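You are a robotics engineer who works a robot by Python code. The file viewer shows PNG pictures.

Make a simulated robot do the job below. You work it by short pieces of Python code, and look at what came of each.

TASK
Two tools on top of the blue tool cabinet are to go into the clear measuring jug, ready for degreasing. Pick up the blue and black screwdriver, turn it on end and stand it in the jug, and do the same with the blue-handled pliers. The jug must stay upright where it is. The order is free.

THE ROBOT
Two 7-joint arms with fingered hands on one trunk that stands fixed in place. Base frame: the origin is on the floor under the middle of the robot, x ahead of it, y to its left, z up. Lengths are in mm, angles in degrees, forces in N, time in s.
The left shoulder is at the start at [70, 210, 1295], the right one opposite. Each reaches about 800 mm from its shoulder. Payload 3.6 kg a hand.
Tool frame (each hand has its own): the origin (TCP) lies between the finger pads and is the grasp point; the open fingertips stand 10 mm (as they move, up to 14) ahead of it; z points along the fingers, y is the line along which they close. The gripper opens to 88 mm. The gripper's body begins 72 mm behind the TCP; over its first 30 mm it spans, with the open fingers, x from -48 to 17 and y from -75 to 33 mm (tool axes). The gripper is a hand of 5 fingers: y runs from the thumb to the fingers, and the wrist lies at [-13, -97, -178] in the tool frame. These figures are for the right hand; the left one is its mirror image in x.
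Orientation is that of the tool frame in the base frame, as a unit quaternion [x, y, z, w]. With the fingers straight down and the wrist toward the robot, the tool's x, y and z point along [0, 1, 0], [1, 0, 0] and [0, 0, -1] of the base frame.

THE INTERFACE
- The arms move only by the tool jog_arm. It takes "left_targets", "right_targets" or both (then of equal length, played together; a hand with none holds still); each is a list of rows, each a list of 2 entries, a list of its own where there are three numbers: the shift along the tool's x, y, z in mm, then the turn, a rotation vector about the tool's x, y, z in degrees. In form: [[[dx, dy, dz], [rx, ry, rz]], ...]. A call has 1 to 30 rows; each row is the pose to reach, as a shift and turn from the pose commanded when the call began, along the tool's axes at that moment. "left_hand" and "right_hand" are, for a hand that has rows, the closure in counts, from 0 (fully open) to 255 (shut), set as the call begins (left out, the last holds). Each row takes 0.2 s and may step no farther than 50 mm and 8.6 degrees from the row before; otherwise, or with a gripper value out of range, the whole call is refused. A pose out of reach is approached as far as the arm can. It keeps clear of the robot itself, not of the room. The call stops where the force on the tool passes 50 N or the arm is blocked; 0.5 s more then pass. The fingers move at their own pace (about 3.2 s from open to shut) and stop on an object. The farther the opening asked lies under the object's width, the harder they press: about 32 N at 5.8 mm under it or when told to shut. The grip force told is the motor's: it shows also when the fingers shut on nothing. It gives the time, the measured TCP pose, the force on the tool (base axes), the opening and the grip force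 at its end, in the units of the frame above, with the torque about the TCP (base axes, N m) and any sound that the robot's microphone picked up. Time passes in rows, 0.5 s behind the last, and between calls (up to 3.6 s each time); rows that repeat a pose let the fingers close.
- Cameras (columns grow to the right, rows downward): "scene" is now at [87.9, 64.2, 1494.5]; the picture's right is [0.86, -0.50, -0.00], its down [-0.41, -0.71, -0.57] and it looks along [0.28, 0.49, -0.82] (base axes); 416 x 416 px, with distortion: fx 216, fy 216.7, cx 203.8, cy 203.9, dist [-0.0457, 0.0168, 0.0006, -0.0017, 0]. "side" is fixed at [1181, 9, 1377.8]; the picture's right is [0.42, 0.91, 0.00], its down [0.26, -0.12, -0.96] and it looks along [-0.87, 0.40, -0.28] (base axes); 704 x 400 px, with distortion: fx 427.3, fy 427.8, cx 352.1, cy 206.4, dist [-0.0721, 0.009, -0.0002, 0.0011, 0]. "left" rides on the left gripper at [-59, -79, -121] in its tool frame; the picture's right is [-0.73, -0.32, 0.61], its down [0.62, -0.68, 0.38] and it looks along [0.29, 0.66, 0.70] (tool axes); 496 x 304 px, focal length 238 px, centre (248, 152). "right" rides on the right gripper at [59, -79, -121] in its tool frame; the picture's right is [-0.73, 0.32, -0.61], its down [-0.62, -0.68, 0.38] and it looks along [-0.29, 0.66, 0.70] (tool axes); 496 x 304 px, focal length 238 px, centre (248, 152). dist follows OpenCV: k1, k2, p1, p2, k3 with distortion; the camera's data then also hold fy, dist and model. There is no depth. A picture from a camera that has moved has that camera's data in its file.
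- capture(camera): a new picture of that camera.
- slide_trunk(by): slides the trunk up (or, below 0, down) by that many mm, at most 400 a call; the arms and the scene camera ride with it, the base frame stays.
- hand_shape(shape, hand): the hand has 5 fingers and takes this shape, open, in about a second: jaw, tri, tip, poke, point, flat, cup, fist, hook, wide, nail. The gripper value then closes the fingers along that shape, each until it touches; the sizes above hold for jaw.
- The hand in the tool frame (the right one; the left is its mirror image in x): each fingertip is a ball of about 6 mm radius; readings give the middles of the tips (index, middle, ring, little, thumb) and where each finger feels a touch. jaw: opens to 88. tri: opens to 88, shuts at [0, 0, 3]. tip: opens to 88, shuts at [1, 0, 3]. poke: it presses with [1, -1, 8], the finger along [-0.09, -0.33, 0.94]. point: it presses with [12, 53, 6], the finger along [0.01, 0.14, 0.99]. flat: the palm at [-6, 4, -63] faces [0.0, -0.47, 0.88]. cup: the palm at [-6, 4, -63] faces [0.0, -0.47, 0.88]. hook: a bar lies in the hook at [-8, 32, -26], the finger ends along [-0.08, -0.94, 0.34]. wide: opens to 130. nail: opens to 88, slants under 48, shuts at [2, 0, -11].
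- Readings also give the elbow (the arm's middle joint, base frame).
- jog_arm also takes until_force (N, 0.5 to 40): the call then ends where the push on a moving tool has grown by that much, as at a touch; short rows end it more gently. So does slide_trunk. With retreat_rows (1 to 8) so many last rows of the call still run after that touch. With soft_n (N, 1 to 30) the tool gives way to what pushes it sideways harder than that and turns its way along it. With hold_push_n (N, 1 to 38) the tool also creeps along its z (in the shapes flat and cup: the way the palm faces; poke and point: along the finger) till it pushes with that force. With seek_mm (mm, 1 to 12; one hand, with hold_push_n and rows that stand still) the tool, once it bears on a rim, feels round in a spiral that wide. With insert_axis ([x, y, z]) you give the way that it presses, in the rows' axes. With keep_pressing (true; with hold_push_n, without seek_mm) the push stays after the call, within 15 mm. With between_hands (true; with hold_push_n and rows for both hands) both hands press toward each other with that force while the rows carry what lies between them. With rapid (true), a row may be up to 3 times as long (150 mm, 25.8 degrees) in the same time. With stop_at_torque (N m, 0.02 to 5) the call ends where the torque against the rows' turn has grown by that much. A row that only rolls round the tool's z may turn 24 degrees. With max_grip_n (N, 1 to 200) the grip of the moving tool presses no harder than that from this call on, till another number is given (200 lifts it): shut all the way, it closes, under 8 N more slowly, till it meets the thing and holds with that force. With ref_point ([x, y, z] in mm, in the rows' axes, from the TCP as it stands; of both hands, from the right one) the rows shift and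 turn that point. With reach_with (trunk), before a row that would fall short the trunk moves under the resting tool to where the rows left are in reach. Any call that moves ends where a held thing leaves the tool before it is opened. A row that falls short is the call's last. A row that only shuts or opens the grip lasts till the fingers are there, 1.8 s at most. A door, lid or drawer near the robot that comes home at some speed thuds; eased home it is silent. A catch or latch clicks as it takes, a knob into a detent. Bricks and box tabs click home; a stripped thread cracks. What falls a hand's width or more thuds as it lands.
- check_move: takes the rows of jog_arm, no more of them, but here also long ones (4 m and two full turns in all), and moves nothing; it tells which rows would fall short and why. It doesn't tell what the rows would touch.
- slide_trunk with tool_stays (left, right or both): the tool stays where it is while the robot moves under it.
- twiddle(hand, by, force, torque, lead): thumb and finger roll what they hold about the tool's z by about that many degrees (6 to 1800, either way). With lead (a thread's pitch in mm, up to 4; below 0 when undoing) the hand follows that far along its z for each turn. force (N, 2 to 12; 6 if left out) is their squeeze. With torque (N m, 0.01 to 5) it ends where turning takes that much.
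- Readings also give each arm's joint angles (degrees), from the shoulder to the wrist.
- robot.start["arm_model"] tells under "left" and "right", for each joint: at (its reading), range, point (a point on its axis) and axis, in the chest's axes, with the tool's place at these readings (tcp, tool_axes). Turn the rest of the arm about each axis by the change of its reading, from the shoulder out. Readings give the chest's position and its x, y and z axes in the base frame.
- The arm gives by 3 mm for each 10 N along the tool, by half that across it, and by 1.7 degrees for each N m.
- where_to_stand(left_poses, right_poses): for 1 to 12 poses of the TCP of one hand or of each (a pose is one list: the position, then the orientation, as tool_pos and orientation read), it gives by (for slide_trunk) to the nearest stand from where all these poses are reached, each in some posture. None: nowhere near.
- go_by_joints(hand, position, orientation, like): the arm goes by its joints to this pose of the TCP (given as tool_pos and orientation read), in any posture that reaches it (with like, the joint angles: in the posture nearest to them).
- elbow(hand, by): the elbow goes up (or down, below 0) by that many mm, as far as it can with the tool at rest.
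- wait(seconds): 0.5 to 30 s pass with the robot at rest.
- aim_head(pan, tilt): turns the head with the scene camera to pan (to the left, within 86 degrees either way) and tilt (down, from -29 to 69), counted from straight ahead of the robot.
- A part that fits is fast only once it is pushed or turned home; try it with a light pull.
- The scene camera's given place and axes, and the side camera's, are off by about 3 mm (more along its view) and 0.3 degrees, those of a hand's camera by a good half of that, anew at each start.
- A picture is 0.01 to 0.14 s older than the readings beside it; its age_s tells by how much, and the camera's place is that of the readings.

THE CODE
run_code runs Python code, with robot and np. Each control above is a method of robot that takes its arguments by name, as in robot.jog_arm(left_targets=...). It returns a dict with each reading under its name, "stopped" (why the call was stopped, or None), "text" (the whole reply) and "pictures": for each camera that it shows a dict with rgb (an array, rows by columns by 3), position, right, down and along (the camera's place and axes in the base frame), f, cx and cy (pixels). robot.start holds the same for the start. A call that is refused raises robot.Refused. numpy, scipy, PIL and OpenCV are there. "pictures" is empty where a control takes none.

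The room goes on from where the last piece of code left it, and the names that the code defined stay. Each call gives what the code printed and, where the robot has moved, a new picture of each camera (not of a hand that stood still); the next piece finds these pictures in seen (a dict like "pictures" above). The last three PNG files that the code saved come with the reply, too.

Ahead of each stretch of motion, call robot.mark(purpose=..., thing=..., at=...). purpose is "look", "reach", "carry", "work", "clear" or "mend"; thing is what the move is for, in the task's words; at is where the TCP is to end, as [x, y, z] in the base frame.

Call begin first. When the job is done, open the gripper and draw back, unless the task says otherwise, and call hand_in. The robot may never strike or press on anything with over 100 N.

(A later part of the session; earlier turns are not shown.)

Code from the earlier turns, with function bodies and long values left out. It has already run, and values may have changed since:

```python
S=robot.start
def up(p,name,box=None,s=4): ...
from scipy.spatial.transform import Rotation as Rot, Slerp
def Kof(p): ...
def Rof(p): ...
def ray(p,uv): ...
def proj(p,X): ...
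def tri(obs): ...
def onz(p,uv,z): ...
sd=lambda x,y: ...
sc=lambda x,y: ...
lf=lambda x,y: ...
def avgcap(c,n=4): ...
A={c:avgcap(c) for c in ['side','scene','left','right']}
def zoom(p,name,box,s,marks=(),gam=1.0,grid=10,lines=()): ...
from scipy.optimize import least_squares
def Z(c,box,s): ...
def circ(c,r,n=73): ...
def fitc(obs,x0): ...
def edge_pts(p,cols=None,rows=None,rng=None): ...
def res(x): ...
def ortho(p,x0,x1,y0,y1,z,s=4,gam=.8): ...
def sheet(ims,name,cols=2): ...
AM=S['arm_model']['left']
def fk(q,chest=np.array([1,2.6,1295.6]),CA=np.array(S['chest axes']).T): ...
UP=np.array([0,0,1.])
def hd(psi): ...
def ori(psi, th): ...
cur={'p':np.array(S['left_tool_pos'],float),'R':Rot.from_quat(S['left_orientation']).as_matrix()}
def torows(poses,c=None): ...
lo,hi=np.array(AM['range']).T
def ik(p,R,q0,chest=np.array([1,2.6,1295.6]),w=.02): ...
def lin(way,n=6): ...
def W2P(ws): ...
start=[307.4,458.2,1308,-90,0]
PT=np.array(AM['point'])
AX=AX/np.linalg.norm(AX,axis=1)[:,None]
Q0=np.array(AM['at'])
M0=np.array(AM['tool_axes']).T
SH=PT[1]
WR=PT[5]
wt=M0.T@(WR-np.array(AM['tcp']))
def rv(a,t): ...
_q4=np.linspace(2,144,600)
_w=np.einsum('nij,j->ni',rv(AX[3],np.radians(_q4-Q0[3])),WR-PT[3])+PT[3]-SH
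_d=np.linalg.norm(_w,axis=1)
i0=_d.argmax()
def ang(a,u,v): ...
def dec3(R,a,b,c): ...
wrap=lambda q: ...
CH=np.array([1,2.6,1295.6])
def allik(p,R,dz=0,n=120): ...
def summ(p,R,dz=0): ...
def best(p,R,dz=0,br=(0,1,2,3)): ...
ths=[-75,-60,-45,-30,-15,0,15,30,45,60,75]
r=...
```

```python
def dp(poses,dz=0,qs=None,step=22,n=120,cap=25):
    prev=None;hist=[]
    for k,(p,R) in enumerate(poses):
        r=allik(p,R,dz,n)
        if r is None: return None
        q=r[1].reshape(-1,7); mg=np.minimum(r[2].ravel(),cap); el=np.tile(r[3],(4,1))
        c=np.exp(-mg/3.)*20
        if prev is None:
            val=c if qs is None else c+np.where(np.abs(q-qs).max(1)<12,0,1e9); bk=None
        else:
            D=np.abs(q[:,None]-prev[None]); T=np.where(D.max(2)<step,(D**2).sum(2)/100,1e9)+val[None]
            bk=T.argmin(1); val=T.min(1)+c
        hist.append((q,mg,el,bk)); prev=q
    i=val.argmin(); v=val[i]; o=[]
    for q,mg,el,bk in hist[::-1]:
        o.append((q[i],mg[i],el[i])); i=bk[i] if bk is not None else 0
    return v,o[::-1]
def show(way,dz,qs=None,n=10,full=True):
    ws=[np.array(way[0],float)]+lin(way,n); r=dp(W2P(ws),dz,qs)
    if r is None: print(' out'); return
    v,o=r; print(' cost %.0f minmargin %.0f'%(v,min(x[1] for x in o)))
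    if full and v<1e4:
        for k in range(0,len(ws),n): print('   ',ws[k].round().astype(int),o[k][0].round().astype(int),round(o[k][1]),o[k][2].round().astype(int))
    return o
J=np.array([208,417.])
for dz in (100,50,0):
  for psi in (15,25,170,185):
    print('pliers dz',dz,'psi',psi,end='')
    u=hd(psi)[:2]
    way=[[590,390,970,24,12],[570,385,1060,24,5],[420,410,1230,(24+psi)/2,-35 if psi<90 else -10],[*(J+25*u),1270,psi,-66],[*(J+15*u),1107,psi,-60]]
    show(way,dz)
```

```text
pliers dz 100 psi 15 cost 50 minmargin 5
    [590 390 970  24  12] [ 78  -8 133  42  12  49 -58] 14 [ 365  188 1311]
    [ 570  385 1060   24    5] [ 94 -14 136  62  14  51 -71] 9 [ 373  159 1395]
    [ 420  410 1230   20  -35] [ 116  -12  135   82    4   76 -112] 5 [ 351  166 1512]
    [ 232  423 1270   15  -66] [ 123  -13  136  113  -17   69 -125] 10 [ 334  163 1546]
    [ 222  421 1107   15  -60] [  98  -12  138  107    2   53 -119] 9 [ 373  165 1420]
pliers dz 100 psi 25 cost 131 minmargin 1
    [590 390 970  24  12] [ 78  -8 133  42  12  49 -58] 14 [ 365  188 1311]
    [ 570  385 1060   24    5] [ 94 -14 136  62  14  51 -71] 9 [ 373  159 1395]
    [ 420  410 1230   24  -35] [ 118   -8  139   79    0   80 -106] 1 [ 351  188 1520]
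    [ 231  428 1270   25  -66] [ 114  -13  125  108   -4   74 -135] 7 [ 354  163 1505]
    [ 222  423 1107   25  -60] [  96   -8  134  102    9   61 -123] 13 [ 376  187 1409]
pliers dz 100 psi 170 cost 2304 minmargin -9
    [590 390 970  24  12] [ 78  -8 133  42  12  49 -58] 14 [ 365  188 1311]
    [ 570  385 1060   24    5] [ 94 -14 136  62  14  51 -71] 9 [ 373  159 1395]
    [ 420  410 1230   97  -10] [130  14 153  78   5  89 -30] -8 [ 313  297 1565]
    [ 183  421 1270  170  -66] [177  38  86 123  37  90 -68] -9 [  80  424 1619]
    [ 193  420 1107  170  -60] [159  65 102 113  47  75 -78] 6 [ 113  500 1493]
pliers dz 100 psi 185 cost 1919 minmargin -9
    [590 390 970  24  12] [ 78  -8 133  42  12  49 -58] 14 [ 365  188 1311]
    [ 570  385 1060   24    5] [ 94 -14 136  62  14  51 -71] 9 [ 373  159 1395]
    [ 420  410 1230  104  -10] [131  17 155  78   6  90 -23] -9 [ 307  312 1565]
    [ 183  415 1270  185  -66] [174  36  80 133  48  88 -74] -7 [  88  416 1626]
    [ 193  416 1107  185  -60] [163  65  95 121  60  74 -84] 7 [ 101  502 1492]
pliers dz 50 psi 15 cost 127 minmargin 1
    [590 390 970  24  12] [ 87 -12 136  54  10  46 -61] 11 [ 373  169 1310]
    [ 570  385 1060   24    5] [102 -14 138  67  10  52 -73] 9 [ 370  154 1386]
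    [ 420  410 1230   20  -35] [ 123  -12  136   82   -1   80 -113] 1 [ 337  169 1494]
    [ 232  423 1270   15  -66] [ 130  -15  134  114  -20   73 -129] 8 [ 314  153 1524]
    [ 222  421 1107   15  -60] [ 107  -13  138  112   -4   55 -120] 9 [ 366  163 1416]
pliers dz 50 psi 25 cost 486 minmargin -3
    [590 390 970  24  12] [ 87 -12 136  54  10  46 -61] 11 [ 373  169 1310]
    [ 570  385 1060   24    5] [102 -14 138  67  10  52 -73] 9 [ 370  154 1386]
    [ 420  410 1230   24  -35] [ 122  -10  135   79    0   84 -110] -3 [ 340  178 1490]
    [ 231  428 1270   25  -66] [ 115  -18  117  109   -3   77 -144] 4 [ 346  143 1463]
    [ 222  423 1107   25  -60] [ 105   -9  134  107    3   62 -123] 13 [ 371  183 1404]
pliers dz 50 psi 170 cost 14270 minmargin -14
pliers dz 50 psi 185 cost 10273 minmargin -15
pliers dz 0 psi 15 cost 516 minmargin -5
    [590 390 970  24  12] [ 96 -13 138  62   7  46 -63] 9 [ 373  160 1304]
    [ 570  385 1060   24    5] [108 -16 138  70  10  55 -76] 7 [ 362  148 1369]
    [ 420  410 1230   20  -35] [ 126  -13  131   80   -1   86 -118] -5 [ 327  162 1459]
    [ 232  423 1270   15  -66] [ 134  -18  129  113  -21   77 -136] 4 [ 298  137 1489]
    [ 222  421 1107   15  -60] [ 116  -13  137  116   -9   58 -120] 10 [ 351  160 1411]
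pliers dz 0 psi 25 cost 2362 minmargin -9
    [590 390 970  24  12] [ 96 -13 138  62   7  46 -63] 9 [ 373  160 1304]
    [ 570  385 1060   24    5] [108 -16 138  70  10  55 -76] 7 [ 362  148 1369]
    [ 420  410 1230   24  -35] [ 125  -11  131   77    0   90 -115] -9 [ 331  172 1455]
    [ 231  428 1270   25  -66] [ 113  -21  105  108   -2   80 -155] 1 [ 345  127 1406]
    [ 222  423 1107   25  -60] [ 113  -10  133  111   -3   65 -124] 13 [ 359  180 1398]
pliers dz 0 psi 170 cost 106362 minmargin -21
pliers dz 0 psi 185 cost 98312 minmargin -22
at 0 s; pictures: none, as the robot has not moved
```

```python
DZ=100; chz=CH+[0,0,DZ]
pre=np.array([578,385,1050.]); Rpre=ori(24,12)
sw,q,mg,el=allik(pre,Rpre,DZ)
q0=np.array(S['left_joint angles'])
for b in (0,1):
    k=mg[b].argmax(); qt=q[b,k]; print(b,qt,mg[b,k])
    p0=fk(q0,chz)[0]; d=(pre-p0)/np.linalg.norm(pre-p0)
    for t in np.linspace(0,1,11):
        T,M,pts_,_=fk(q0*(1-t)+qt*t,chz); e=T-p0
        print('  ',round(t,1),T,'off',round(np.linalg.norm(e-d*(e@d))),'el',pts_[3],'wr',pts_[5],'z',M[:,2].round(1))
for sh in ([-180,0,0],[-200,0,60],[-200,-20,120]):
    print(robot.check_move(right_targets=[[[sh[0]*t,sh[1]*t,sh[2]*t],[0,0,0]] for t in (.25,.5,.75,1)])['text'])
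qq=lambda R:Rot.from_matrix(R).as_quat().tolist()
print(robot.where_to_stand(left_poses=[[*w[:3],*qq(ori(*w[3:]))] for w in [[590,390,970,24,12],[578,385,1050,24,12],[420,410,1230,12,-35],[200,415,1270,15,-66],[193,413,1107,18,-60],[265,660,978,2,25],[200,415,1300,15,-55]]])['text'])
```

```text
0 [  94.5   29.1 -140.1   64.7   86.3  -75.6  156.8] 5.392649201653086
   0.0 [ 305.3  457.  1410.2] off 0 el [ -67.5  470.6 1490.1] wr [ 208.3  469.1 1588. ] z [ 0.  0. -1.]
   0.1 [ 340.7  458.9 1362. ] off 11 el [ -28.5  496.2 1459.6] wr [ 252.9  502.9 1539.5] z [-0.1 -0.3 -1. ]
   0.2 [ 377.7  448.8 1309. ] off 12 el [  15.9  512.4 1432. ] wr [ 303.7  517.2 1485.1] z [-0.1 -0.5 -0.9]
   0.3 [ 412.3  428.5 1253.4] off 9 el [  64.   518.9 1408.6] wr [ 355.9  512.2 1429.4] z [-0.1 -0.7 -0.7]
   0.4 [ 441.4  402.1 1197.2] off 25 el [ 113.8  516.  1390.5] wr [ 405.   490.7 1376.1] z [-0.2 -0.7 -0.7]
   0.5 [ 463.4  375.4 1143.2] off 48 el [ 163.2  504.1 1378.1] wr [ 447.8  457.5 1328.1] z [-0.2 -0.7 -0.6]
   0.6 [ 479.4  354.8 1094.3] off 68 el [ 210.3  484.1 1371.5] wr [ 482.7  418.  1287.1] z [-0.1 -0.7 -0.7]
   0.7 [ 493.3  345.6 1054.9] off 80 el [ 253.6  456.9 1370.6] wr [ 510.3  377.5 1254.6] z [-0.1 -0.6 -0.8]
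   0.8 [ 511.   350.  1030.2] off 76 el [ 291.6  423.6 1374.9] wr [ 532.7  339.7 1231.7] z [-0.1 -0.4 -0.9]
   0.9 [ 538.   365.4 1026.3] off 50 el [ 323.2  385.5 1383.5] wr [ 552.5  306.1 1219.8] z [ 0.  -0.2 -1. ]
   1.0 [ 577.5  384.4 1048.7] off 1 el [ 347.6  343.7 1395.5] wr [ 572.1  276.3 1220.3] z [ 0.2  0.1 -1. ]
1 [ 94.2 -14.3 139.1  64.7   7.   42.9 -61.5] 7.945389674326577
   0.0 [ 305.3  457.  1410.2] off 0 el [ -67.5  470.6 1490.1] wr [ 208.3  469.1 1588. ] z [ 0.  0. -1.]
   0.1 [ 380.1  436.3 1556.3] off 151 el [ -15.2  499.8 1462.4] wr [ 201.7  448.4 1652.1] z [ 0.6  0.1 -0.8]
   0.2 [ 360.1  419.9 1721.8] off 242 el [  42.1  515.3 1437. ] wr [ 161.2  451.2 1696.6] z [ 0.9  0.1 -0.3]
   0.3 [ 255.5  455.7 1843.5] off 230 el [ 102.6  516.9 1414.8] wr [ 109.7  486.9 1705.9] z [0.9 0.1 0.3]
   0.4 [ 128.2  560.6 1868.4] off 138 el [ 164.1  504.3 1396.8] wr [  76.6  549.6 1672.4] z [0.6 0.3 0.7]
   0.5 [  54.8  704.1 1781.4] off 175 el [ 224.3  477.3 1383.8] wr [  87.  619. 1600.] z [0.3 0.6 0.8]
   0.6 [  81.8  823.1 1610.9] off 320 el [ 279.8  435.4 1376.5] wr [ 151.6  666.3 1502.8] z [0.1 0.9 0.4]
   0.7 [ 201.9  857.3 1411.2] off 394 el [ 326.7  379.5 1375. ] wr [ 261.9  663.8 1400.6] z [ 0.2  1.  -0.1]
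   0.8 [ 363.7  780.  1234.9] off 352 el [ 360.4  311.3 1378.7] wr [ 391.8  594.7 1312.6] z [ 0.3  0.8 -0.5]
   0.9 [ 503.8  607.5 1112.6] off 206 el [ 376.6  234.5 1386.4] wr [ 506.2  459.5 1251.3] z [ 0.3  0.4 -0.8]
   1.0 [ 577.5  384.4 1048.8] off 1 el [ 372.3  153.9 1395.7] wr [ 572.2  276.2 1220.3] z [ 0.2  0.1 -1. ]
every row is in reach
right fingertips at the last pose, as now bent (base frame): [[459.0, -167.0, 1313.0], [460.0, -181.0, 1312.0], [460.0, -195.0, 1315.0], [458.0, -208.0, 1331.0], [360.0, -172.0, 1314.0]]
every row is in reach
right fingertips at the last pose, as now bent (base frame): [[459.0, -187.0, 1253.0], [460.0, -201.0, 1252.0], [460.0, -215.0, 1255.0], [458.0, -228.0, 1271.0], [360.0, -192.0, 1254.0]]
right hand would fall short: row 4 (row 4: joint 4 at its end (1 is at the shoulder); short by 11.0 mm and 0.0 degrees; the last pose is in reach with the trunk moved by -50.0 mm; with reach_with the robot looks for a place from which the rows are in reach)
right fingertips at the last pose, as now bent (base frame): [[439.0, -187.0, 1193.0], [440.0, -201.0, 1192.0], [440.0, -215.0, 1195.0], [438.0, -228.0, 1211.0], [340.0, -192.0, 1194.0]]
by: 0.0
at 0 s; pictures: scene, side
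```

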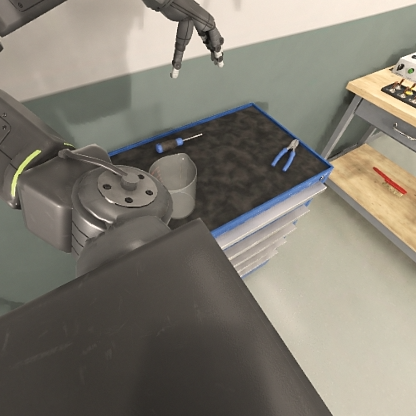

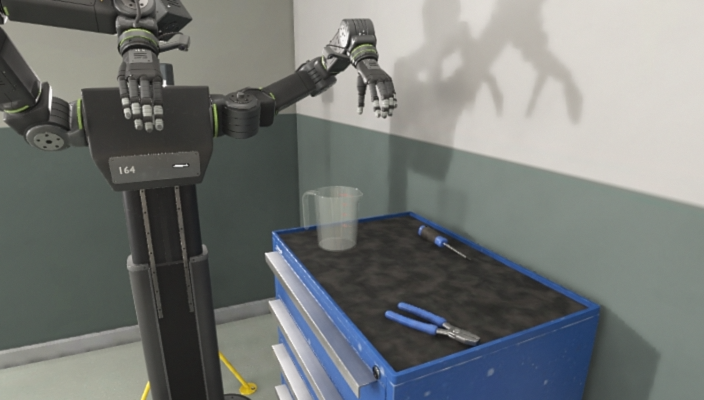

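```python
def fkv(Q,ch):
    n=len(Q);R=np.tile(np.eye(3),(n,1,1));t=np.zeros((n,3));pts=[]
    for i in range(7):
        pts.append(R@PT[i]+t); Ri=rv(AX[i],np.radians(Q[:,i]-Q0[i]))
        t=np.einsum('nij,nj->ni',R,PT[i]-Ri@PT[i])+t; R=R@Ri
    return R@np.array(AM['tcp'])+t+ch,R@M0,np.array(pts)+ch
def evalpath(qa,qb,ch,n=21):
    t=np.linspace(0,1,n)[:,None]; T,M,pts=fkv(qa*(1-t)+qb*t,ch)
    d=T[-1]-T[0]; d/=np.linalg.norm(d); e=T-T[0]; off=np.linalg.norm(e-np.outer(e@d,d),axis=1).max()
    L=np.linalg.norm(np.diff(T,axis=0),axis=1).sum()
    rot=np.degrees(Rot.from_matrix(np.transpose(M[:-1],(0,2,1))@M[1:]).magnitude()).sum()
    return off,L,rot,max(T[:,1].max(),pts[5][:,1].max()),T[:,2].min()
out=[]
for p in ([578,385,1040],[560,390,1070],[540,395,1100]):
  for psi in (24,10,-10,-30):
    for th in (12,25):
        r=allik(p,ori(psi,th),DZ,72)
        if r is None: continue
        sw,q,mg,el=r
        for b in (0,1):
            c=[(evalpath(q0,q[b,k],chz),k) for k in np.where((mg[b]>3)&(q[b,:,2]>-20))[0]]
            if c:
                e,k=min(c,key=lambda x:x[0][0]); print(p,psi,th,'b',b,'sw',sw[k],q[b,k].round(),np.round(e),el[k].round())
```

```text
[578, 385, 1040] 24 12 b 0 sw 130.0 [ 51. -17.  51.  63. -82. -77.  90.] [ 313.  942.  169.  626. 1040.] [ 313.  141. 1221.]
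[578, 385, 1040] 24 12 b 1 sw 125.0 [ 53. -19.  56.  63.  94.  75. -91.] [ 343. 1426.  289.  671. 1040.] [ 317.  134. 1230.]
[578, 385, 1040] 24 25 b 0 sw 145.0 [ 38. -16.  35.  74. -69. -75.  97.] [ 283.  808.  149.  541. 1040.] [ 272.  142. 1174.]
[578, 385, 1040] 24 25 b 1 sw 140.0 [ 40. -18.  39.  74. 107.  73. -84.] [ 355. 1241.  267.  577. 1040.] [ 276.  132. 1182.]
[578, 385, 1040] 10 12 b 0 sw 140.0 [ 43. -16.  41.  73. -68. -75.  74.] [ 292.  848.  150.  564. 1040.] [ 289.  143. 1191.]
[578, 385, 1040] 10 12 b 1 sw 135.0 [  45.  -18.   46.   73.  108.   72. -107.] [ 350. 1322.  281.  615. 1040.] [ 294.  134. 1199.]
[578, 385, 1040] 10 25 b 0 sw 160.0 [ 29.  -9.  23.  83. -51. -76.  86.] [ 242.  711.  128.  479. 1040.] [ 240.  175. 1142.]
[578, 385, 1040] 10 25 b 1 sw 160.0 [ 29.  -9.  23.  83. 129.  76. -94.] [ 351. 1103.  250.  516. 1040.] [ 240.  175. 1142.]
[578, 385, 1040] -10 12 b 0 sw 160.0 [ 31.  -7.  25.  83. -43. -77.  58.] [ 241.  713.  118.  484. 1040.] [ 250.  185. 1148.]
[578, 385, 1040] -10 12 b 1 sw 140.0 [  38.  -18.   42.   83.  125.   67. -132.] [ 350. 1271.  279.  577. 1040.] [ 272.  136. 1176.]
[578, 385, 1040] -10 25 b 0 sw -175.0 [ 19.   8.   9.  90. -23. -77.  77.] [ 174.  607.   98.  469. 1040.] [ 197.  258. 1120.]
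[578, 385, 1040] -10 25 b 1 sw -175.0 [  19.    8.    9.   90.  157.   77. -103.] [ 329.  975.  224.  469. 1040.] [ 197.  258. 1120.]
[578, 385, 1040] -30 12 b 0 sw -180.0 [ 23.   6.  14.  88. -18. -78.  47.] [ 187.  625.   89.  469. 1040.] [ 216.  251. 1128.]
[578, 385, 1040] -30 12 b 1 sw 175.0 [  24.    3.   18.   88.  159.   77. -136.] [ 341. 1063.  242.  503. 1040.] [ 221.  236. 1129.]
[578, 385, 1040] -30 25 b 0 sw -130.0 [ 18.  41. -18.  93.  11. -68.  89.] [  97.  518.   66.  472. 1040.] [ 169.  405. 1178.]
[578, 385, 1040] -30 25 b 1 sw 135.0 [  36.  -20.   53.   93.  156.   59. -166.] [ 338. 1346.  290.  585. 1040.] [ 258.  129. 1167.]
[560, 390, 1070] 24 12 b 1 sw 50.0 [ 97. -18. 135.  74.  15.  40. -69.] [ 366. 2015.  339.  836. 1070.] [ 367.  134. 1411.]
[560, 390, 1070] 10 12 b 1 sw 45.0 [101. -18. 141.  82.   8.  25. -76.] [ 366. 2032.  341.  830. 1070.] [ 366.  135. 1432.]
[560, 390, 1070] 10 25 b 0 sw 155.0 [ 29. -13.  27.  91. -53. -78.  78.] [ 246.  692.  135.  469. 1070.] [ 239.  156. 1145.]
[560, 390, 1070] 10 25 b 1 sw 155.0 [  29.  -13.   27.   91.  127.   78. -102.] [ 353. 1117.  261.  513. 1070.] [ 239.  156. 1145.]
[560, 390, 1070] -10 12 b 0 sw 150.0 [ 34. -14.  33.  91. -49. -77.  47.] [ 257.  722.  133.  482. 1070.] [ 257.  153. 1159.]
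[560, 390, 1070] -10 12 b 1 sw 140.0 [  38.  -19.   42.   91.  126.   71. -137.] [ 351. 1262.  287.  567. 1070.] [ 269.  128. 1177.]
[560, 390, 1070] -10 25 b 0 sw 170.0 [ 21.  -2.  20.  98. -30. -78.  63.] [ 204.  618.  113.  469. 1070.] [ 205.  208. 1119.]
[560, 390, 1070] -10 25 b 1 sw 170.0 [  21.   -2.   20.   98.  150.   78. -117.] [ 341. 1038.  245.  478. 1070.] [ 205.  208. 1119.]
[560, 390, 1070] -30 12 b 0 sw 155.0 [ 30. -10.  33.  96. -31. -76.  26.] [ 241.  688.  121.  469. 1070.] [ 242.  174. 1144.]
[560, 390, 1070] -30 12 b 1 sw 55.0 [ 99. -20. 132.  96. 131.  21. 133.] [ 335. 2103.  357.  767. 1070.] [ 365.  127. 1424.]
[560, 390, 1070] -30 25 b 0 sw -125.0 [ 16.  47. -18. 100.  15. -72.  91.] [  77.  468.   66.  469. 1070.] [ 156.  428. 1196.]
[560, 390, 1070] -30 25 b 1 sw 60.0 [ 95. -20. 129. 100. 152.  37. 124.] [ 338. 2126.  367.  768. 1070.] [ 366.  128. 1403.]
[540, 395, 1100] 24 12 b 1 sw 45.0 [105. -18. 140.  83.   9.  36. -68.] [ 362. 2043.  350.  822. 1100.] [ 362.  133. 1451.]
[540, 395, 1100] 10 12 b 1 sw 45.0 [107. -19. 141.  90.  12.  22. -82.] [ 351. 2020.  351.  811. 1100.] [ 359.  126. 1461.]
[540, 395, 1100] -10 12 b 0 sw 45.0 [ 109.  -19.  141.   98. -109.   -6.   22.] [ 365. 1976.  337.  806. 1100.] [ 357.  129. 1471.]
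[540, 395, 1100] -10 12 b 1 sw 45.0 [ 109.  -19.  141.   98.   71.    6. -158.] [ 337. 2018.  382.  783. 1100.] [ 357.  129. 1471.]
[540, 395, 1100] -10 25 b 0 sw 155.0 [ 26. -13.  31. 106. -35. -77.  48.] [ 238.  651.  133.  469. 1100.] [ 223.  157. 1134.]
[540, 395, 1100] -10 25 b 1 sw 155.0 [  26.  -13.   31.  106.  145.   77. -132.] [ 349. 1126.  269.  500. 1100.] [ 223.  157. 1134.]
[540, 395, 1100] -30 12 b 0 sw 145.0 [ 35. -16.  41. 103. -35. -78.  15.] [ 258.  709.  138.  469. 1100.] [ 258.  143. 1162.]
[540, 395, 1100] -30 12 b 1 sw 50.0 [107. -18. 136. 103. 135.  22. 123.] [ 341. 2106.  352.  742. 1100.] [ 360.  133. 1463.]
[540, 395, 1100] -30 25 b 0 sw -120.0 [ 14.  53. -16. 107.  20. -75.  94.] [  60.  421.   67.  469. 1100.] [ 143.  451. 1217.]
[540, 395, 1100] -30 25 b 1 sw -120.0 [  14.   53.  -16.  107. -160.   75.  -86.] [ 274.  915.  326.  531. 1100.] [ 143.  451. 1217.]
at 0 s; pictures: none, as the robot has not moved
```

```python
from scipy.optimize import minimize, differential_evolution
pre=np.array([583,387,1030.]); Rpre=ori(24,14)
sw,q,mg,el=allik(pre,Rpre,DZ)
for k in np.where(mg[1]>2)[0][::2]: print(sw[k],q[1,k].round(),mg[1,k].round(),el[k].round())
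def segd(a,b,c):
    d=b-a; t=np.clip(((c-a)*d).sum(-1)/(d*d).sum(-1),0,1); return np.linalg.norm(a+d*t[...,None]-c,axis=-1)
def legcost(qs):
    c=0
    for qa,qb in zip(qs[:-1],qs[1:]):
        off,L,rot,ym,zm=evalpath(qa,qb,chz,11)
        c+=L+1.5*rot+5*max(0,off-150)+5*max(0,ym-600)+10*max(0,1025-zm)+.5*np.abs(qa-qb).max()
    return c
sols=[]
for s_ in (66,90):
    qt=q[1,np.argmin(abs(sw-s_))]
    for init in ([20,30,20,90,30,-40,20],[30,0,40,100,40,0,-20]):
        s=minimize(lambda m:legcost([q0,m,qt]),init,bounds=list(zip(lo+8,hi-8)),method='L-BFGS-B',options={'maxiter':60,'eps':1e-3})
        T,M,pts_,_=fk(s.x,chz); sols.append((s.fun,s.x,qt))
        print(s_,round(s.fun),s.x.round(),T,M[:,2].round(2),M[:,1].round(2),'el',pts_[3],np.round(evalpath(q0,s.x,chz)),np.round(evalpath(s.x,qt,chz)))
```

```text
-54.0 [  87.   31. -130.   62. -104.   78.  -22.] 3.0 [ 342.  351. 1365.]
-48.0 [  90.   29. -136.   62.  -99.   75.  -22.] 6.0 [ 347.  343. 1375.]
-42.0 [  92.   27. -142.   62.  -94.   72.  -21.] 5.0 [ 352.  334. 1383.]
42.0 [ 92. -12. 142.  62.   1.  41. -55.] 5.0 [ 374.  164. 1383.]
48.0 [ 90. -14. 136.  62.  10.  42. -60.] 9.0 [ 372.  154. 1375.]
54.0 [ 88. -16. 130.  62.  18.  42. -64.] 7.0 [ 369.  145. 1365.]
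60.0 [ 85. -18. 124.  62.  26.  44. -69.] 5.0 [ 366.  138. 1354.]
66.0 [ 82. -20. 118.  62.  34.  45. -73.] 3.0 [ 362.  131. 1343.]
117.0 [ 56. -20.  64.  62.  87.  68. -88.] 3.0 [ 322.  129. 1240.]
123.0 [ 53. -19.  58.  62.  92.  71. -88.] 4.0 [ 317.  135. 1230.]
129.0 [ 51. -17.  52.  62.  97.  74. -88.] 6.0 [ 312.  142. 1220.]
135.0 [ 48. -15.  46.  62. 102.  77. -87.] 4.0 [ 308.  151. 1210.]
66 2031 [ 18.  19.  19.  85.  24. -58.  21.] [ 600.1  412.6 1060.1] [ 0.4 -0.3 -0.9] [0.8 0.6 0.1] el [ 184.7  318.4 1130.8] [ 175.  602.   77.  469. 1061.] [ 152.  668.  146.  643. 1030.]
66 1765 [  2. -15.  13. 100.  50. -21. -23.] [ 591.7  165.3 1102. ] [ 0.8 -0.5 -0.5] [0.6 0.5 0.6] el [ 110.3  138.  1099. ] [ 150.  623.  121.  469. 1103.] [ 150.  644.  133.  554. 1028.]
90 1456 [ 26.  19.   8. 101. -56. -56.  35.] [ 572.7  520.  1315.5] [ 0.3  0.8 -0.4] [0.4 0.3 0.9] el [ 223.   317.3 1150.5] [ 131.  437.  101.  520. 1317.] [ 105.  521.  138.  602. 1030.]
90 1718 [ 51. -15.  18.  84.  44.  21. -38.] [ 682.7  306.2 1511.9] [0.9 0.3 0.2] [-0.4  0.6  0.8] el [ 318.4  140.5 1228.2] [ 151.  598.  163.  469. 1411.] [ 150.  610.  108.  498. 1030.]
at 0 s; pictures: none, as the robot has not moved
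```

```python
qt=q[1,np.argmin(abs(sw-48))]
JUG=np.array([208.3,416.8,1106.])
def extra(qs):
    c=0
    for qa,qb in zip(qs[:-1],qs[1:]):
        t=np.linspace(0,1,11)[:,None]; T,M,pts=fkv(qa*(1-t)+qb*t,chz)
        d=min(segd(pts[1],pts[3],JUG).min(),segd(pts[3],pts[5],JUG).min())
        c+=10*max(0,190-d)
    return c,d
rng=np.random.default_rng(0); sols=[]
for i in range(8):
    init=np.clip((q0+qt)/2+rng.normal(0,35,7)+[-30,-30,0,0,0,0,0],lo+10,hi-10)
    s=minimize(lambda m:legcost([q0,m,qt])+extra([q0,m,qt])[0],init,bounds=list(zip(lo+12,hi-8)),method='L-BFGS-B',options={'maxiter':50,'eps':1e-3})
    T,M,pts_,_=fk(s.x,chz); sols.append((s.fun,s.x))
    print(round(s.fun),s.x.round(),T,M[:,2].round(2),M[:,1].round(2),'el',pts_[3],np.round(evalpath(q0,s.x,chz)),np.round(evalpath(s.x,qt,chz)),extra([q0,s.x])[1].round())
```

```text
1619 [ 70.   4.  17.  78. -60. -69. -23.] [ 616.   502.5 1477.8] [-0.   0.8 -0.6] [0.8 0.4 0.5] el [ 366.4  238.9 1318.2] [ 150.  503.  114.  572. 1411.] [ 151.  603.  132.  601. 1030.] 247.0
2182 [ 54.  16.  46.  54.  36. -69. -42.] [ 693.9  447.4 1202. ] [ 0.5 -0.4 -0.8] [0.9 0.1 0.5] el [ 316.2  315.3 1243.2] [ 246.  731.   96.  596. 1203.] [ 150.  518.  135.  600. 1030.] 190.0
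1524 [ 54.   5.   9.  77. -76. -69.  67.] [ 640.8  482.1 1388.7] [ 0.4  0.7 -0.6] [-0.1  0.7  0.7] el [ 334.4  242.4 1241.5] [ 151.  498.  114.  557. 1390.] [ 151.  541.  106.  600. 1030.] 202.0
1983 [  51.  -11.   43.   68.  120.  -69. -129.] [ 657.2  269.3 1433. ] [ 0.8 -0.2  0.5] [-0.5  0.   0.8] el [ 318.9  172.1 1219. ] [ 150.  526.  175.  491. 1411.] [ 193.  635.  154.  507. 1030.] 190.0
1991 [ 91.  27. -30.  17.  91.   2. -37.] [ 811.4  484.8 1521.3] [ 0.9  0.1 -0.3] [0.2 0.4 0.9] el [ 349.2  336.5 1426.6] [ 150.  628.   93.  601. 1411.] [ 151.  887.  139.  601. 1030.] 292.0
2126 [ 51. -11.  46.  73.  98. -69.  20.] [ 625.6  263.  1445.9] [-0.1 -0.6  0.8] [0.9 0.3 0.3] el [ 319.6  173.  1219.8] [ 150.  511.  161.  487. 1411.] [ 211.  673.  187.  526. 1030.] 191.0
2190 [ 79. -11.  36.  81.   2.   2. -98.] [ 601.4  449.1 1699.7] [0.3 0.9 0.3] [ 0.3 -0.3  0.9] el [ 373.1  169.1 1363.2] [ 153.  668.  180.  500. 1411.] [ 183.  799.  117.  602. 1030.] 265.0
2180 [ 54.  12.  55.  61.  40. -69. -28.] [ 683.6  462.2 1241.6] [ 0.7 -0.6 -0.5] [0.8 0.4 0.5] el [ 318.   299.4 1236.3] [ 251.  726.  114.  597. 1243.] [ 152.  487.  125.  601. 1030.] 190.0
at 0 s; pictures: none, as the robot has not moved
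```

```python
def objori(psi,tilt,theta,side=0):
    # hand orientation when the held tool leans 'tilt' from vertical away from the hand, and 'side' about the heading
    return Rot.from_rotvec(hd(psi)*np.radians(side)).as_matrix()@ori(psi,theta-(90-tilt))
def tcp_for(tip,R,theta,s):
    a=R@np.array([-np.cos(np.radians(theta)),0,np.sin(np.radians(theta))]); return np.array(tip)-a*s
for dz in (100,50,0):
    print('dz',dz,'grasp',summ([590,390,970],ori(24,14),dz)); print('lift',summ([575,385,1040],ori(10,14),dz))
for dz in (105,):
  for psi in (165,180,195,205):
    for side in (-15,0,15):
        s=f'psi {psi} side {side}: '
        for z,tilt,off in ((1122,30,0),(1122,15,0),(1045,25,25),(964,18,32)):
            R=objori(psi,tilt,14,side*(z-964)/158); p=tcp_for(np.r_[J,z]+hd(psi)*off,R,14,150); r=allik(p,R,dz)
            s+=' | '+('out' if r is None else ' '.join(f'{r[2][b].max():3.0f}@{r[0][r[2][b].argmax()]:4.0f}' for b in (0,3)))
        print(s)
```

```text
dz 100 grasp 
     b0 sw [(-69, -36), (57, 153)] best 12 [ 50 -11  54  45 -85 -69 104] el [ 316  175 1215]
     b1 sw [(-69, -36), (39, 153)] best 13 [ 78 -10 133  45  11  46 -56] el [ 365  181 1314]
lift 
     b0 sw [(-63, -45), (54, 54), (132, 147)] best 9 [  94   36 -136   76   70  -72  156] el [ 330  375 1393]
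     b1 sw [(-63, -45), (42, 54), (132, 147)] best 9 [  94   36 -136   76 -110   72  -24] el [ 330  375 1393]
dz 50 grasp 
     b0 sw [(-57, -39), (57, 138)] best 8 [  88   27 -138   57   84  -73  156] el [ 351  332 1316]
     b1 sw [(-57, -39), (39, 138)] best 10 [ 87 -13 136  57   9  43 -59] el [ 372  164 1312]
lift 
     b0 sw [(-57, -45), (135, 138)] best 6 [ 102   38 -138   81   73  -75  154] el [ 323  384 1379]
     b1 sw [(-57, -45), (42, 48), (135, 138)] best 6 [ 102   38 -138   81 -107   75  -26] el [ 323  384 1379]
dz 0 grasp 
     b0 sw [(-48, -42), (54, 66), (120, 129)] best 5 [  97   29 -140   64   86  -76  156] el [ 347  344 1306]
     b1 sw [(-48, -42), (39, 66), (120, 129)] best 8 [ 96 -14 139  64   6  43 -61] el [ 372  156 1306]
lift 
     b0 sw [(-51, -48)] best 4 [ 110   39 -140   85   77  -77  152] el [ 313  388 1363]
     b1 sw [(-51, -48), (42, 45)] best 4 [111 -18 143  85   5  28 -77] el [ 354  131 1383]
psi 165 side -15:  |   5@   6   5@-108 |   5@  12   1@ -63 |  14@  12  15@ -54 |  10@   6  25@ -39
psi 165 side 0:  |   6@   3  19@ -75 |  -0@-108   9@ -57 |  10@   6  20@ -39 |  10@   6  25@ -39
psi 165 side 15:  |  -2@ -12   8@ -54 |  -4@-102   4@ -63 |   4@   0  17@ -45 |  10@   6  25@ -39
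psi 180 side -15:  |   2@-120   2@-120 | out |  10@   9  10@ -60 |  11@   9  26@ -30
psi 180 side 0:  |   6@   9  13@ -81 |   5@-117   3@ -36 |  10@   9  16@ -27 |  11@   9  26@ -30
psi 180 side 15:  |   3@-108  19@ -60 |   3@-111  12@ -45 |   5@   6  20@ -24 |  11@   9  26@ -30
psi 195 side -15:  | out | out |   4@-126   4@ -66 |  12@-114  19@ -36
psi 195 side 0:  |   9@-117   8@ -78 |   7@-126  -1@  -9 |  11@-117  11@ -39 |  12@-114  19@ -36
psi 195 side 15:  |   7@-117  12@ -48 |   9@-120   9@ -18 |   9@-114  18@  -9 |  12@-114  19@ -36
psi 205 side -15:  | out | out |   0@-135   0@ -72 |  14@-120  14@ -39
psi 205 side 0:  |   9@-123   5@ -75 |   2@-138  -2@   3 |   7@-126   7@ -48 |  14@-120  14@ -39
psi 205 side 15:  |  12@-120   8@ -30 |  13@-123   7@  -9 |  13@-120  14@ -21 |  14@-120  14@ -39
at 0 s; pictures: none, as the robot has not moved
```

```python
def ins_poses(psi,theta,s,keys,n=5):
    o=[]
    for z,tilt,off,side in [np.array(keys[0],float)]+lin(keys,n):
        R=objori(psi,tilt,theta,side); o.append((tcp_for(np.r_[J,z]+hd(psi)*off,R,theta,s),R))
    return o
qlift=np.array([94,36,-136,76,70,-72,156.])
for psi,side in ((165,0),(172,8),(180,15)):
    ps=ins_poses(psi,14,150,[(1140,30,0,side),(1045,25,25,side/2),(964,18,32,0)])
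    sw,q,mg,el=allik(*ps[0],DZ); print('psi',psi,'top',ps[0][0],summ(*ps[0],DZ))
    for b in (2,3):
        k=mg[b].argmax(); print('   carry',b,np.round(evalpath(qlift,q[b,k],chz)))
    v,o=dp(ps,DZ); print('  cost',v)
    for x,pp in list(zip(o,ps))[::2]: print('    ',pp[0],x[0].round(),round(x[1]),x[2].round())
```

```text
psi 165 top [ 280.4  397.6 1269.9] 
     b0 sw [(3, 3)] best 4 [ 166   26  114  124 -137  -77  139] el [ 145  370 1649]
     b1 sw [(3, 3)] best 4 [166  26 114 124  43  77 -41] el [ 145  370 1649]
     b2 sw [(-102, -69), (-30, -24)] best 14 [  81  129  -85  124  149  -67 -140] el [ -97  469 1426]
     b3 sw [(-102, -24)] best 17 [ 69 130 -80 124 -24  64  32] el [ -90  466 1464]
   carry 2 [ 106.  451.  269.  524. 1019.]
   carry 3 [  73.  449.  222.  526. 1025.]
  cost 5.810662243391089
     [ 280.4  397.6 1269.9] [ 69. 130. -80. 124. -24.  64.  32.] 17 [ -90.  466. 1464.]
     [ 266.4  401.4 1234.4] [ 71. 131. -90. 124. -25.  62.  23.] 16 [ -98.  463. 1455.]
     [ 252.2  405.2 1198.8] [ 69. 131. -98. 122. -23.  59.  12.] 16 [ -98.  463. 1455.]
     [ 240.5  408.3 1166.3] [  72.  130. -107.  120.  -22.   58.    3.] 17 [-100.  465. 1441.]
     [ 231.2  410.8 1136.6] [  79.  130. -117.  116.  -24.   59.   -3.] 17 [-105.  464. 1416.]
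     [ 221.9  413.3 1106.7] [  87.  130. -126.  112.  -25.   60.   -9.] 17 [-109.  462. 1390.]
psi 172 top [ 284.8  424.5 1268.6] 
     b2 sw [(-105, -75), (-27, -6)] best 12 [  87  128  -91  117  152  -69 -136] el [ -97  470 1403]
     b3 sw [(-105, -6)] best 18 [ 59 129 -81 117 -10  63  25] el [ -77  466 1488]
   carry 2 [  99.  440.  264.  554. 1024.]
   carry 3 [  46.  434.  212.  556. 1013.]
  cost 5.5360295110168884
     [ 284.8  424.5 1268.6] [ 48. 131. -77. 117.  -2.  63.  16.] 16 [ -60.  461. 1521.]
     [ 269.9  423.2 1233.6] [ 54. 130. -87. 119.  -5.  59.  10.] 17 [ -72.  463. 1502.]
     [ 254.9  421.8 1198.3] [ 60. 130. -97. 119.  -9.  57.   5.] 17 [ -84.  465. 1481.]
     [ 242.4  419.9 1166. ] [  67.  130. -107.  119.  -12.   55.   -1.] 17 [ -94.  465. 1458.]
     [ 232.4  417.5 1136.6] [  73.  130. -116.  118.  -15.   53.   -7.] 17 [-103.  464. 1434.]
     [ 222.2  415.  1106.7] [  80.  130. -126.  115.  -17.   53.  -13.] 17 [-111.  461. 1409.]
psi 180 top [ 283.   450.6 1265.5] 
     b2 sw [(-108, -81), (-24, -12)] best 11 [  94  130  -96  113  153  -70 -132] el [-105  464 1381]
     b3 sw [(-108, -12)] best 17 [ 59 130 -86 113  -3  64  23] el [ -79  466 1487]
   carry 2 [  91.  432.  258.  578. 1028.]
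   carry 3 [  48.  440.  202.  579. 1008.]
  cost 5.674265072636635
     [ 283.   450.6 1265.5] [ 41. 131. -80. 113.  12.  65.   9.] 16 [ -45.  461. 1537.]
     [ 268.4  444.5 1231.5] [ 46. 131. -88. 116.   8.  60.   3.] 16 [ -58.  462. 1521.]
     [ 253.8  438.1 1197.2] [ 52. 130. -97. 118.   5.  55.  -4.] 17 [ -70.  464. 1503.]
     [ 241.7  431.4 1165.5] [  58.  130. -106.  119.    2.   51.  -10.] 17 [ -82.  465. 1482.]
     [ 232.1  424.3 1136.4] [  64.  129. -116.  120.   -0.   47.  -17.] 18 [ -93.  465. 1460.]
     [ 222.4  417.  1106.7] [  72.  129. -125.  119.   -2.   45.  -24.] 18 [-103.  463. 1435.]
at 0 s; pictures: none, as the robot has not moved
```

```python
tips0=np.array(S['left_fingertips'])
for p,psi,th in (([583,387,1050],20,14),([583,387,1060],15,14),([585,388,1045],24,14),([583,387,1060],20,18)):
    sw,q,mg,el=allik(p,ori(psi,th),DZ); ok=np.where(sw<0)[0]; k=ok[mg[0,ok].argmax()]; qt=q[0,k]
    t=np.linspace(0,1,41)[:,None]; T,M,pts_=fkv(q0*(1-t)+qt*t,chz)
    tp=T[:,None]+np.einsum('nij,kj->nki',M,tips0); i=np.unravel_index(tp[...,2].argmin(),tp.shape[:2])
    print(p,psi,th,qt.round(),mg[0,k].round(1),np.round(evalpath(q0,qt,chz)),'lowest tip',tp[i],'jug dist',np.linalg.norm(tp-JUG,axis=2).min().round())
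```

```text
[583, 387, 1050] 20 14 [  95.   30. -141.   68.   82.  -73.  158.] 6.4 [  80.  539.  162.  515. 1027.] lowest tip [ 516.4  400.4 1009.3] jug dist 238.0
[583, 387, 1060] 15 14 [  97.   33. -139.   72.   77.  -73.  156.] 7.9 [  74.  522.  153.  512. 1041.] lowest tip [ 509.8  401.4 1023.4] jug dist 238.0
[585, 388, 1045] 24 14 [  93.   29. -140.   63.   85.  -75.  158.] 6.4 [  80.  545.  167.  518. 1020.] lowest tip [ 513.8  404.  1002.7] jug dist 239.0
[583, 387, 1060] 20 18 [  96.   33. -139.   72.   76.  -74.  163.] 6.6 [  75.  524.  159.  511. 1039.] lowest tip [ 505.9  400.8 1022.2] jug dist 239.0
at 0 s; pictures: none, as the robot has not moved
```

```python
def upd(r):
    global last
    last=r; cur['p']=np.array(r['left_tool_pos'],float); cur['R']=Rot.from_quat(r['left_orientation']).as_matrix()
def rep(r): print('\n'.join(l for l in r['text'].split('\n') if not l.startswith('right')))
pre=[585,388,1045]; Rpre=ori(24,14)
robot.mark(purpose='reach',thing='blue-handled pliers',at=[590,390,974])
r=robot.slide_trunk(by=100); rep(r)
r=robot.go_by_joints(hand='left',position=pre,orientation=qq(Rpre),like=[93,29,-140,63,85,-75,158]); upd(r); rep(r)
```

```text
time_s: 1.9
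left_tool_pos: [308.8, 457.6, 1407.7]
left_orientation: [0.707, 0.707, 0.0, 0.0]
left_ft_force: [0.1, -0.1, 0.4]
left_wrist_torque: [0.04, 0.0, 0.04]
left_grip_width: 87.6
left_grasp_force: 0.1
left_shape: jaw
left_fingertips: [[-4.7, 49.0, 2.0], [9.2, 49.2, 3.0], [22.5, 50.0, 0.4], [36.4, 47.2, -15.9], [0.4, -50.0, 1.0]]
left_joint angles: [63.4, 125.6, -37.9, 119.8, 115.5, -70.0, 5.7]
left_elbow: [-68.4, 471.5, 1487.1]
trunk travel left (down, up): [-931.0, 9.0]
chest position: [2.3, 3.1, 1394.2]
chest axes: [[1.0, 0.0, -0.0014], [0.0, 1.0, -0.0015], [0.0014, 0.0015, 1.0]]
head pan, tilt: [59.9, 55.3]
time_s: 5.7
left_tool_pos: [583.8, 387.8, 1045.6]
left_orientation: [-0.208, 0.971, 0.025, 0.116]
left_ft_force: [-0.4, -0.1, -0.1]
left_wrist_torque: [-0.06, 0.01, 0.0]
left_grip_width: 87.8
left_grasp_force: 0.0
left_shape: jaw
left_fingertips: [[-4.7, 49.0, 2.0], [9.2, 49.2, 3.0], [22.5, 50.0, 0.4], [36.4, 47.2, -15.9], [0.4, -50.0, 1.0]]
left_joint angles: [92.7, 30.8, -135.9, 65.0, 81.2, -77.0, 158.4]
left_elbow: [344.8, 351.5, 1386.9]
trunk travel left (down, up): [-931.0, 9.0]
chest position: [4.0, 0.5, 1395.3]
chest axes: [[1.0, 0.0, -0.0029], [0.0, 1.0, -0.0009], [0.0029, 0.0009, 1.0]]
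head pan, tilt: [59.9, 55.3]
at 6 s; pictures: scene, right, left, side
```

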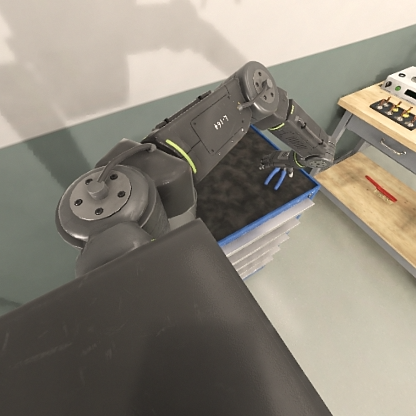

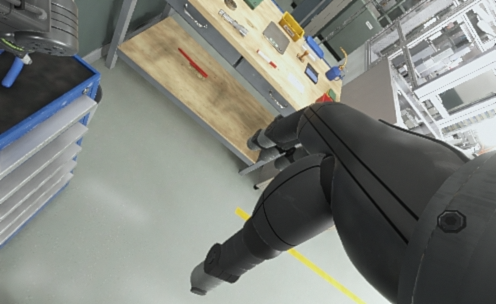

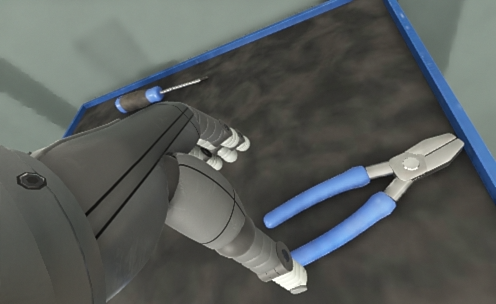

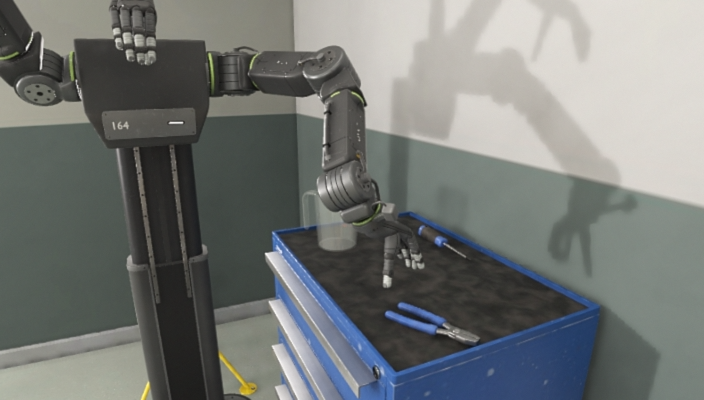

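```python
B={c:avgcap(c,3) for c in ['side','left']}
tw=cur['p']+np.array(last['left_fingertips'])@cur['R'].T
sheet([ortho(B['left'],540,750,335,480,968),ortho(A['left'],540,750,335,480,968),ortho(B['left'],220,460,600,745,976,s=3),ortho(A['scene'],220,460,600,745,976,s=3)],'a.png')
zoom(B['side'],'b.png',(330,180,500,360),7,marks=[tw])
zoom(B['left'],'c.png',(100,50,496,304),4,marks=[tw],grid=20)
```

```text
at 6 s; pictures: a.png, b.png, c.png
```

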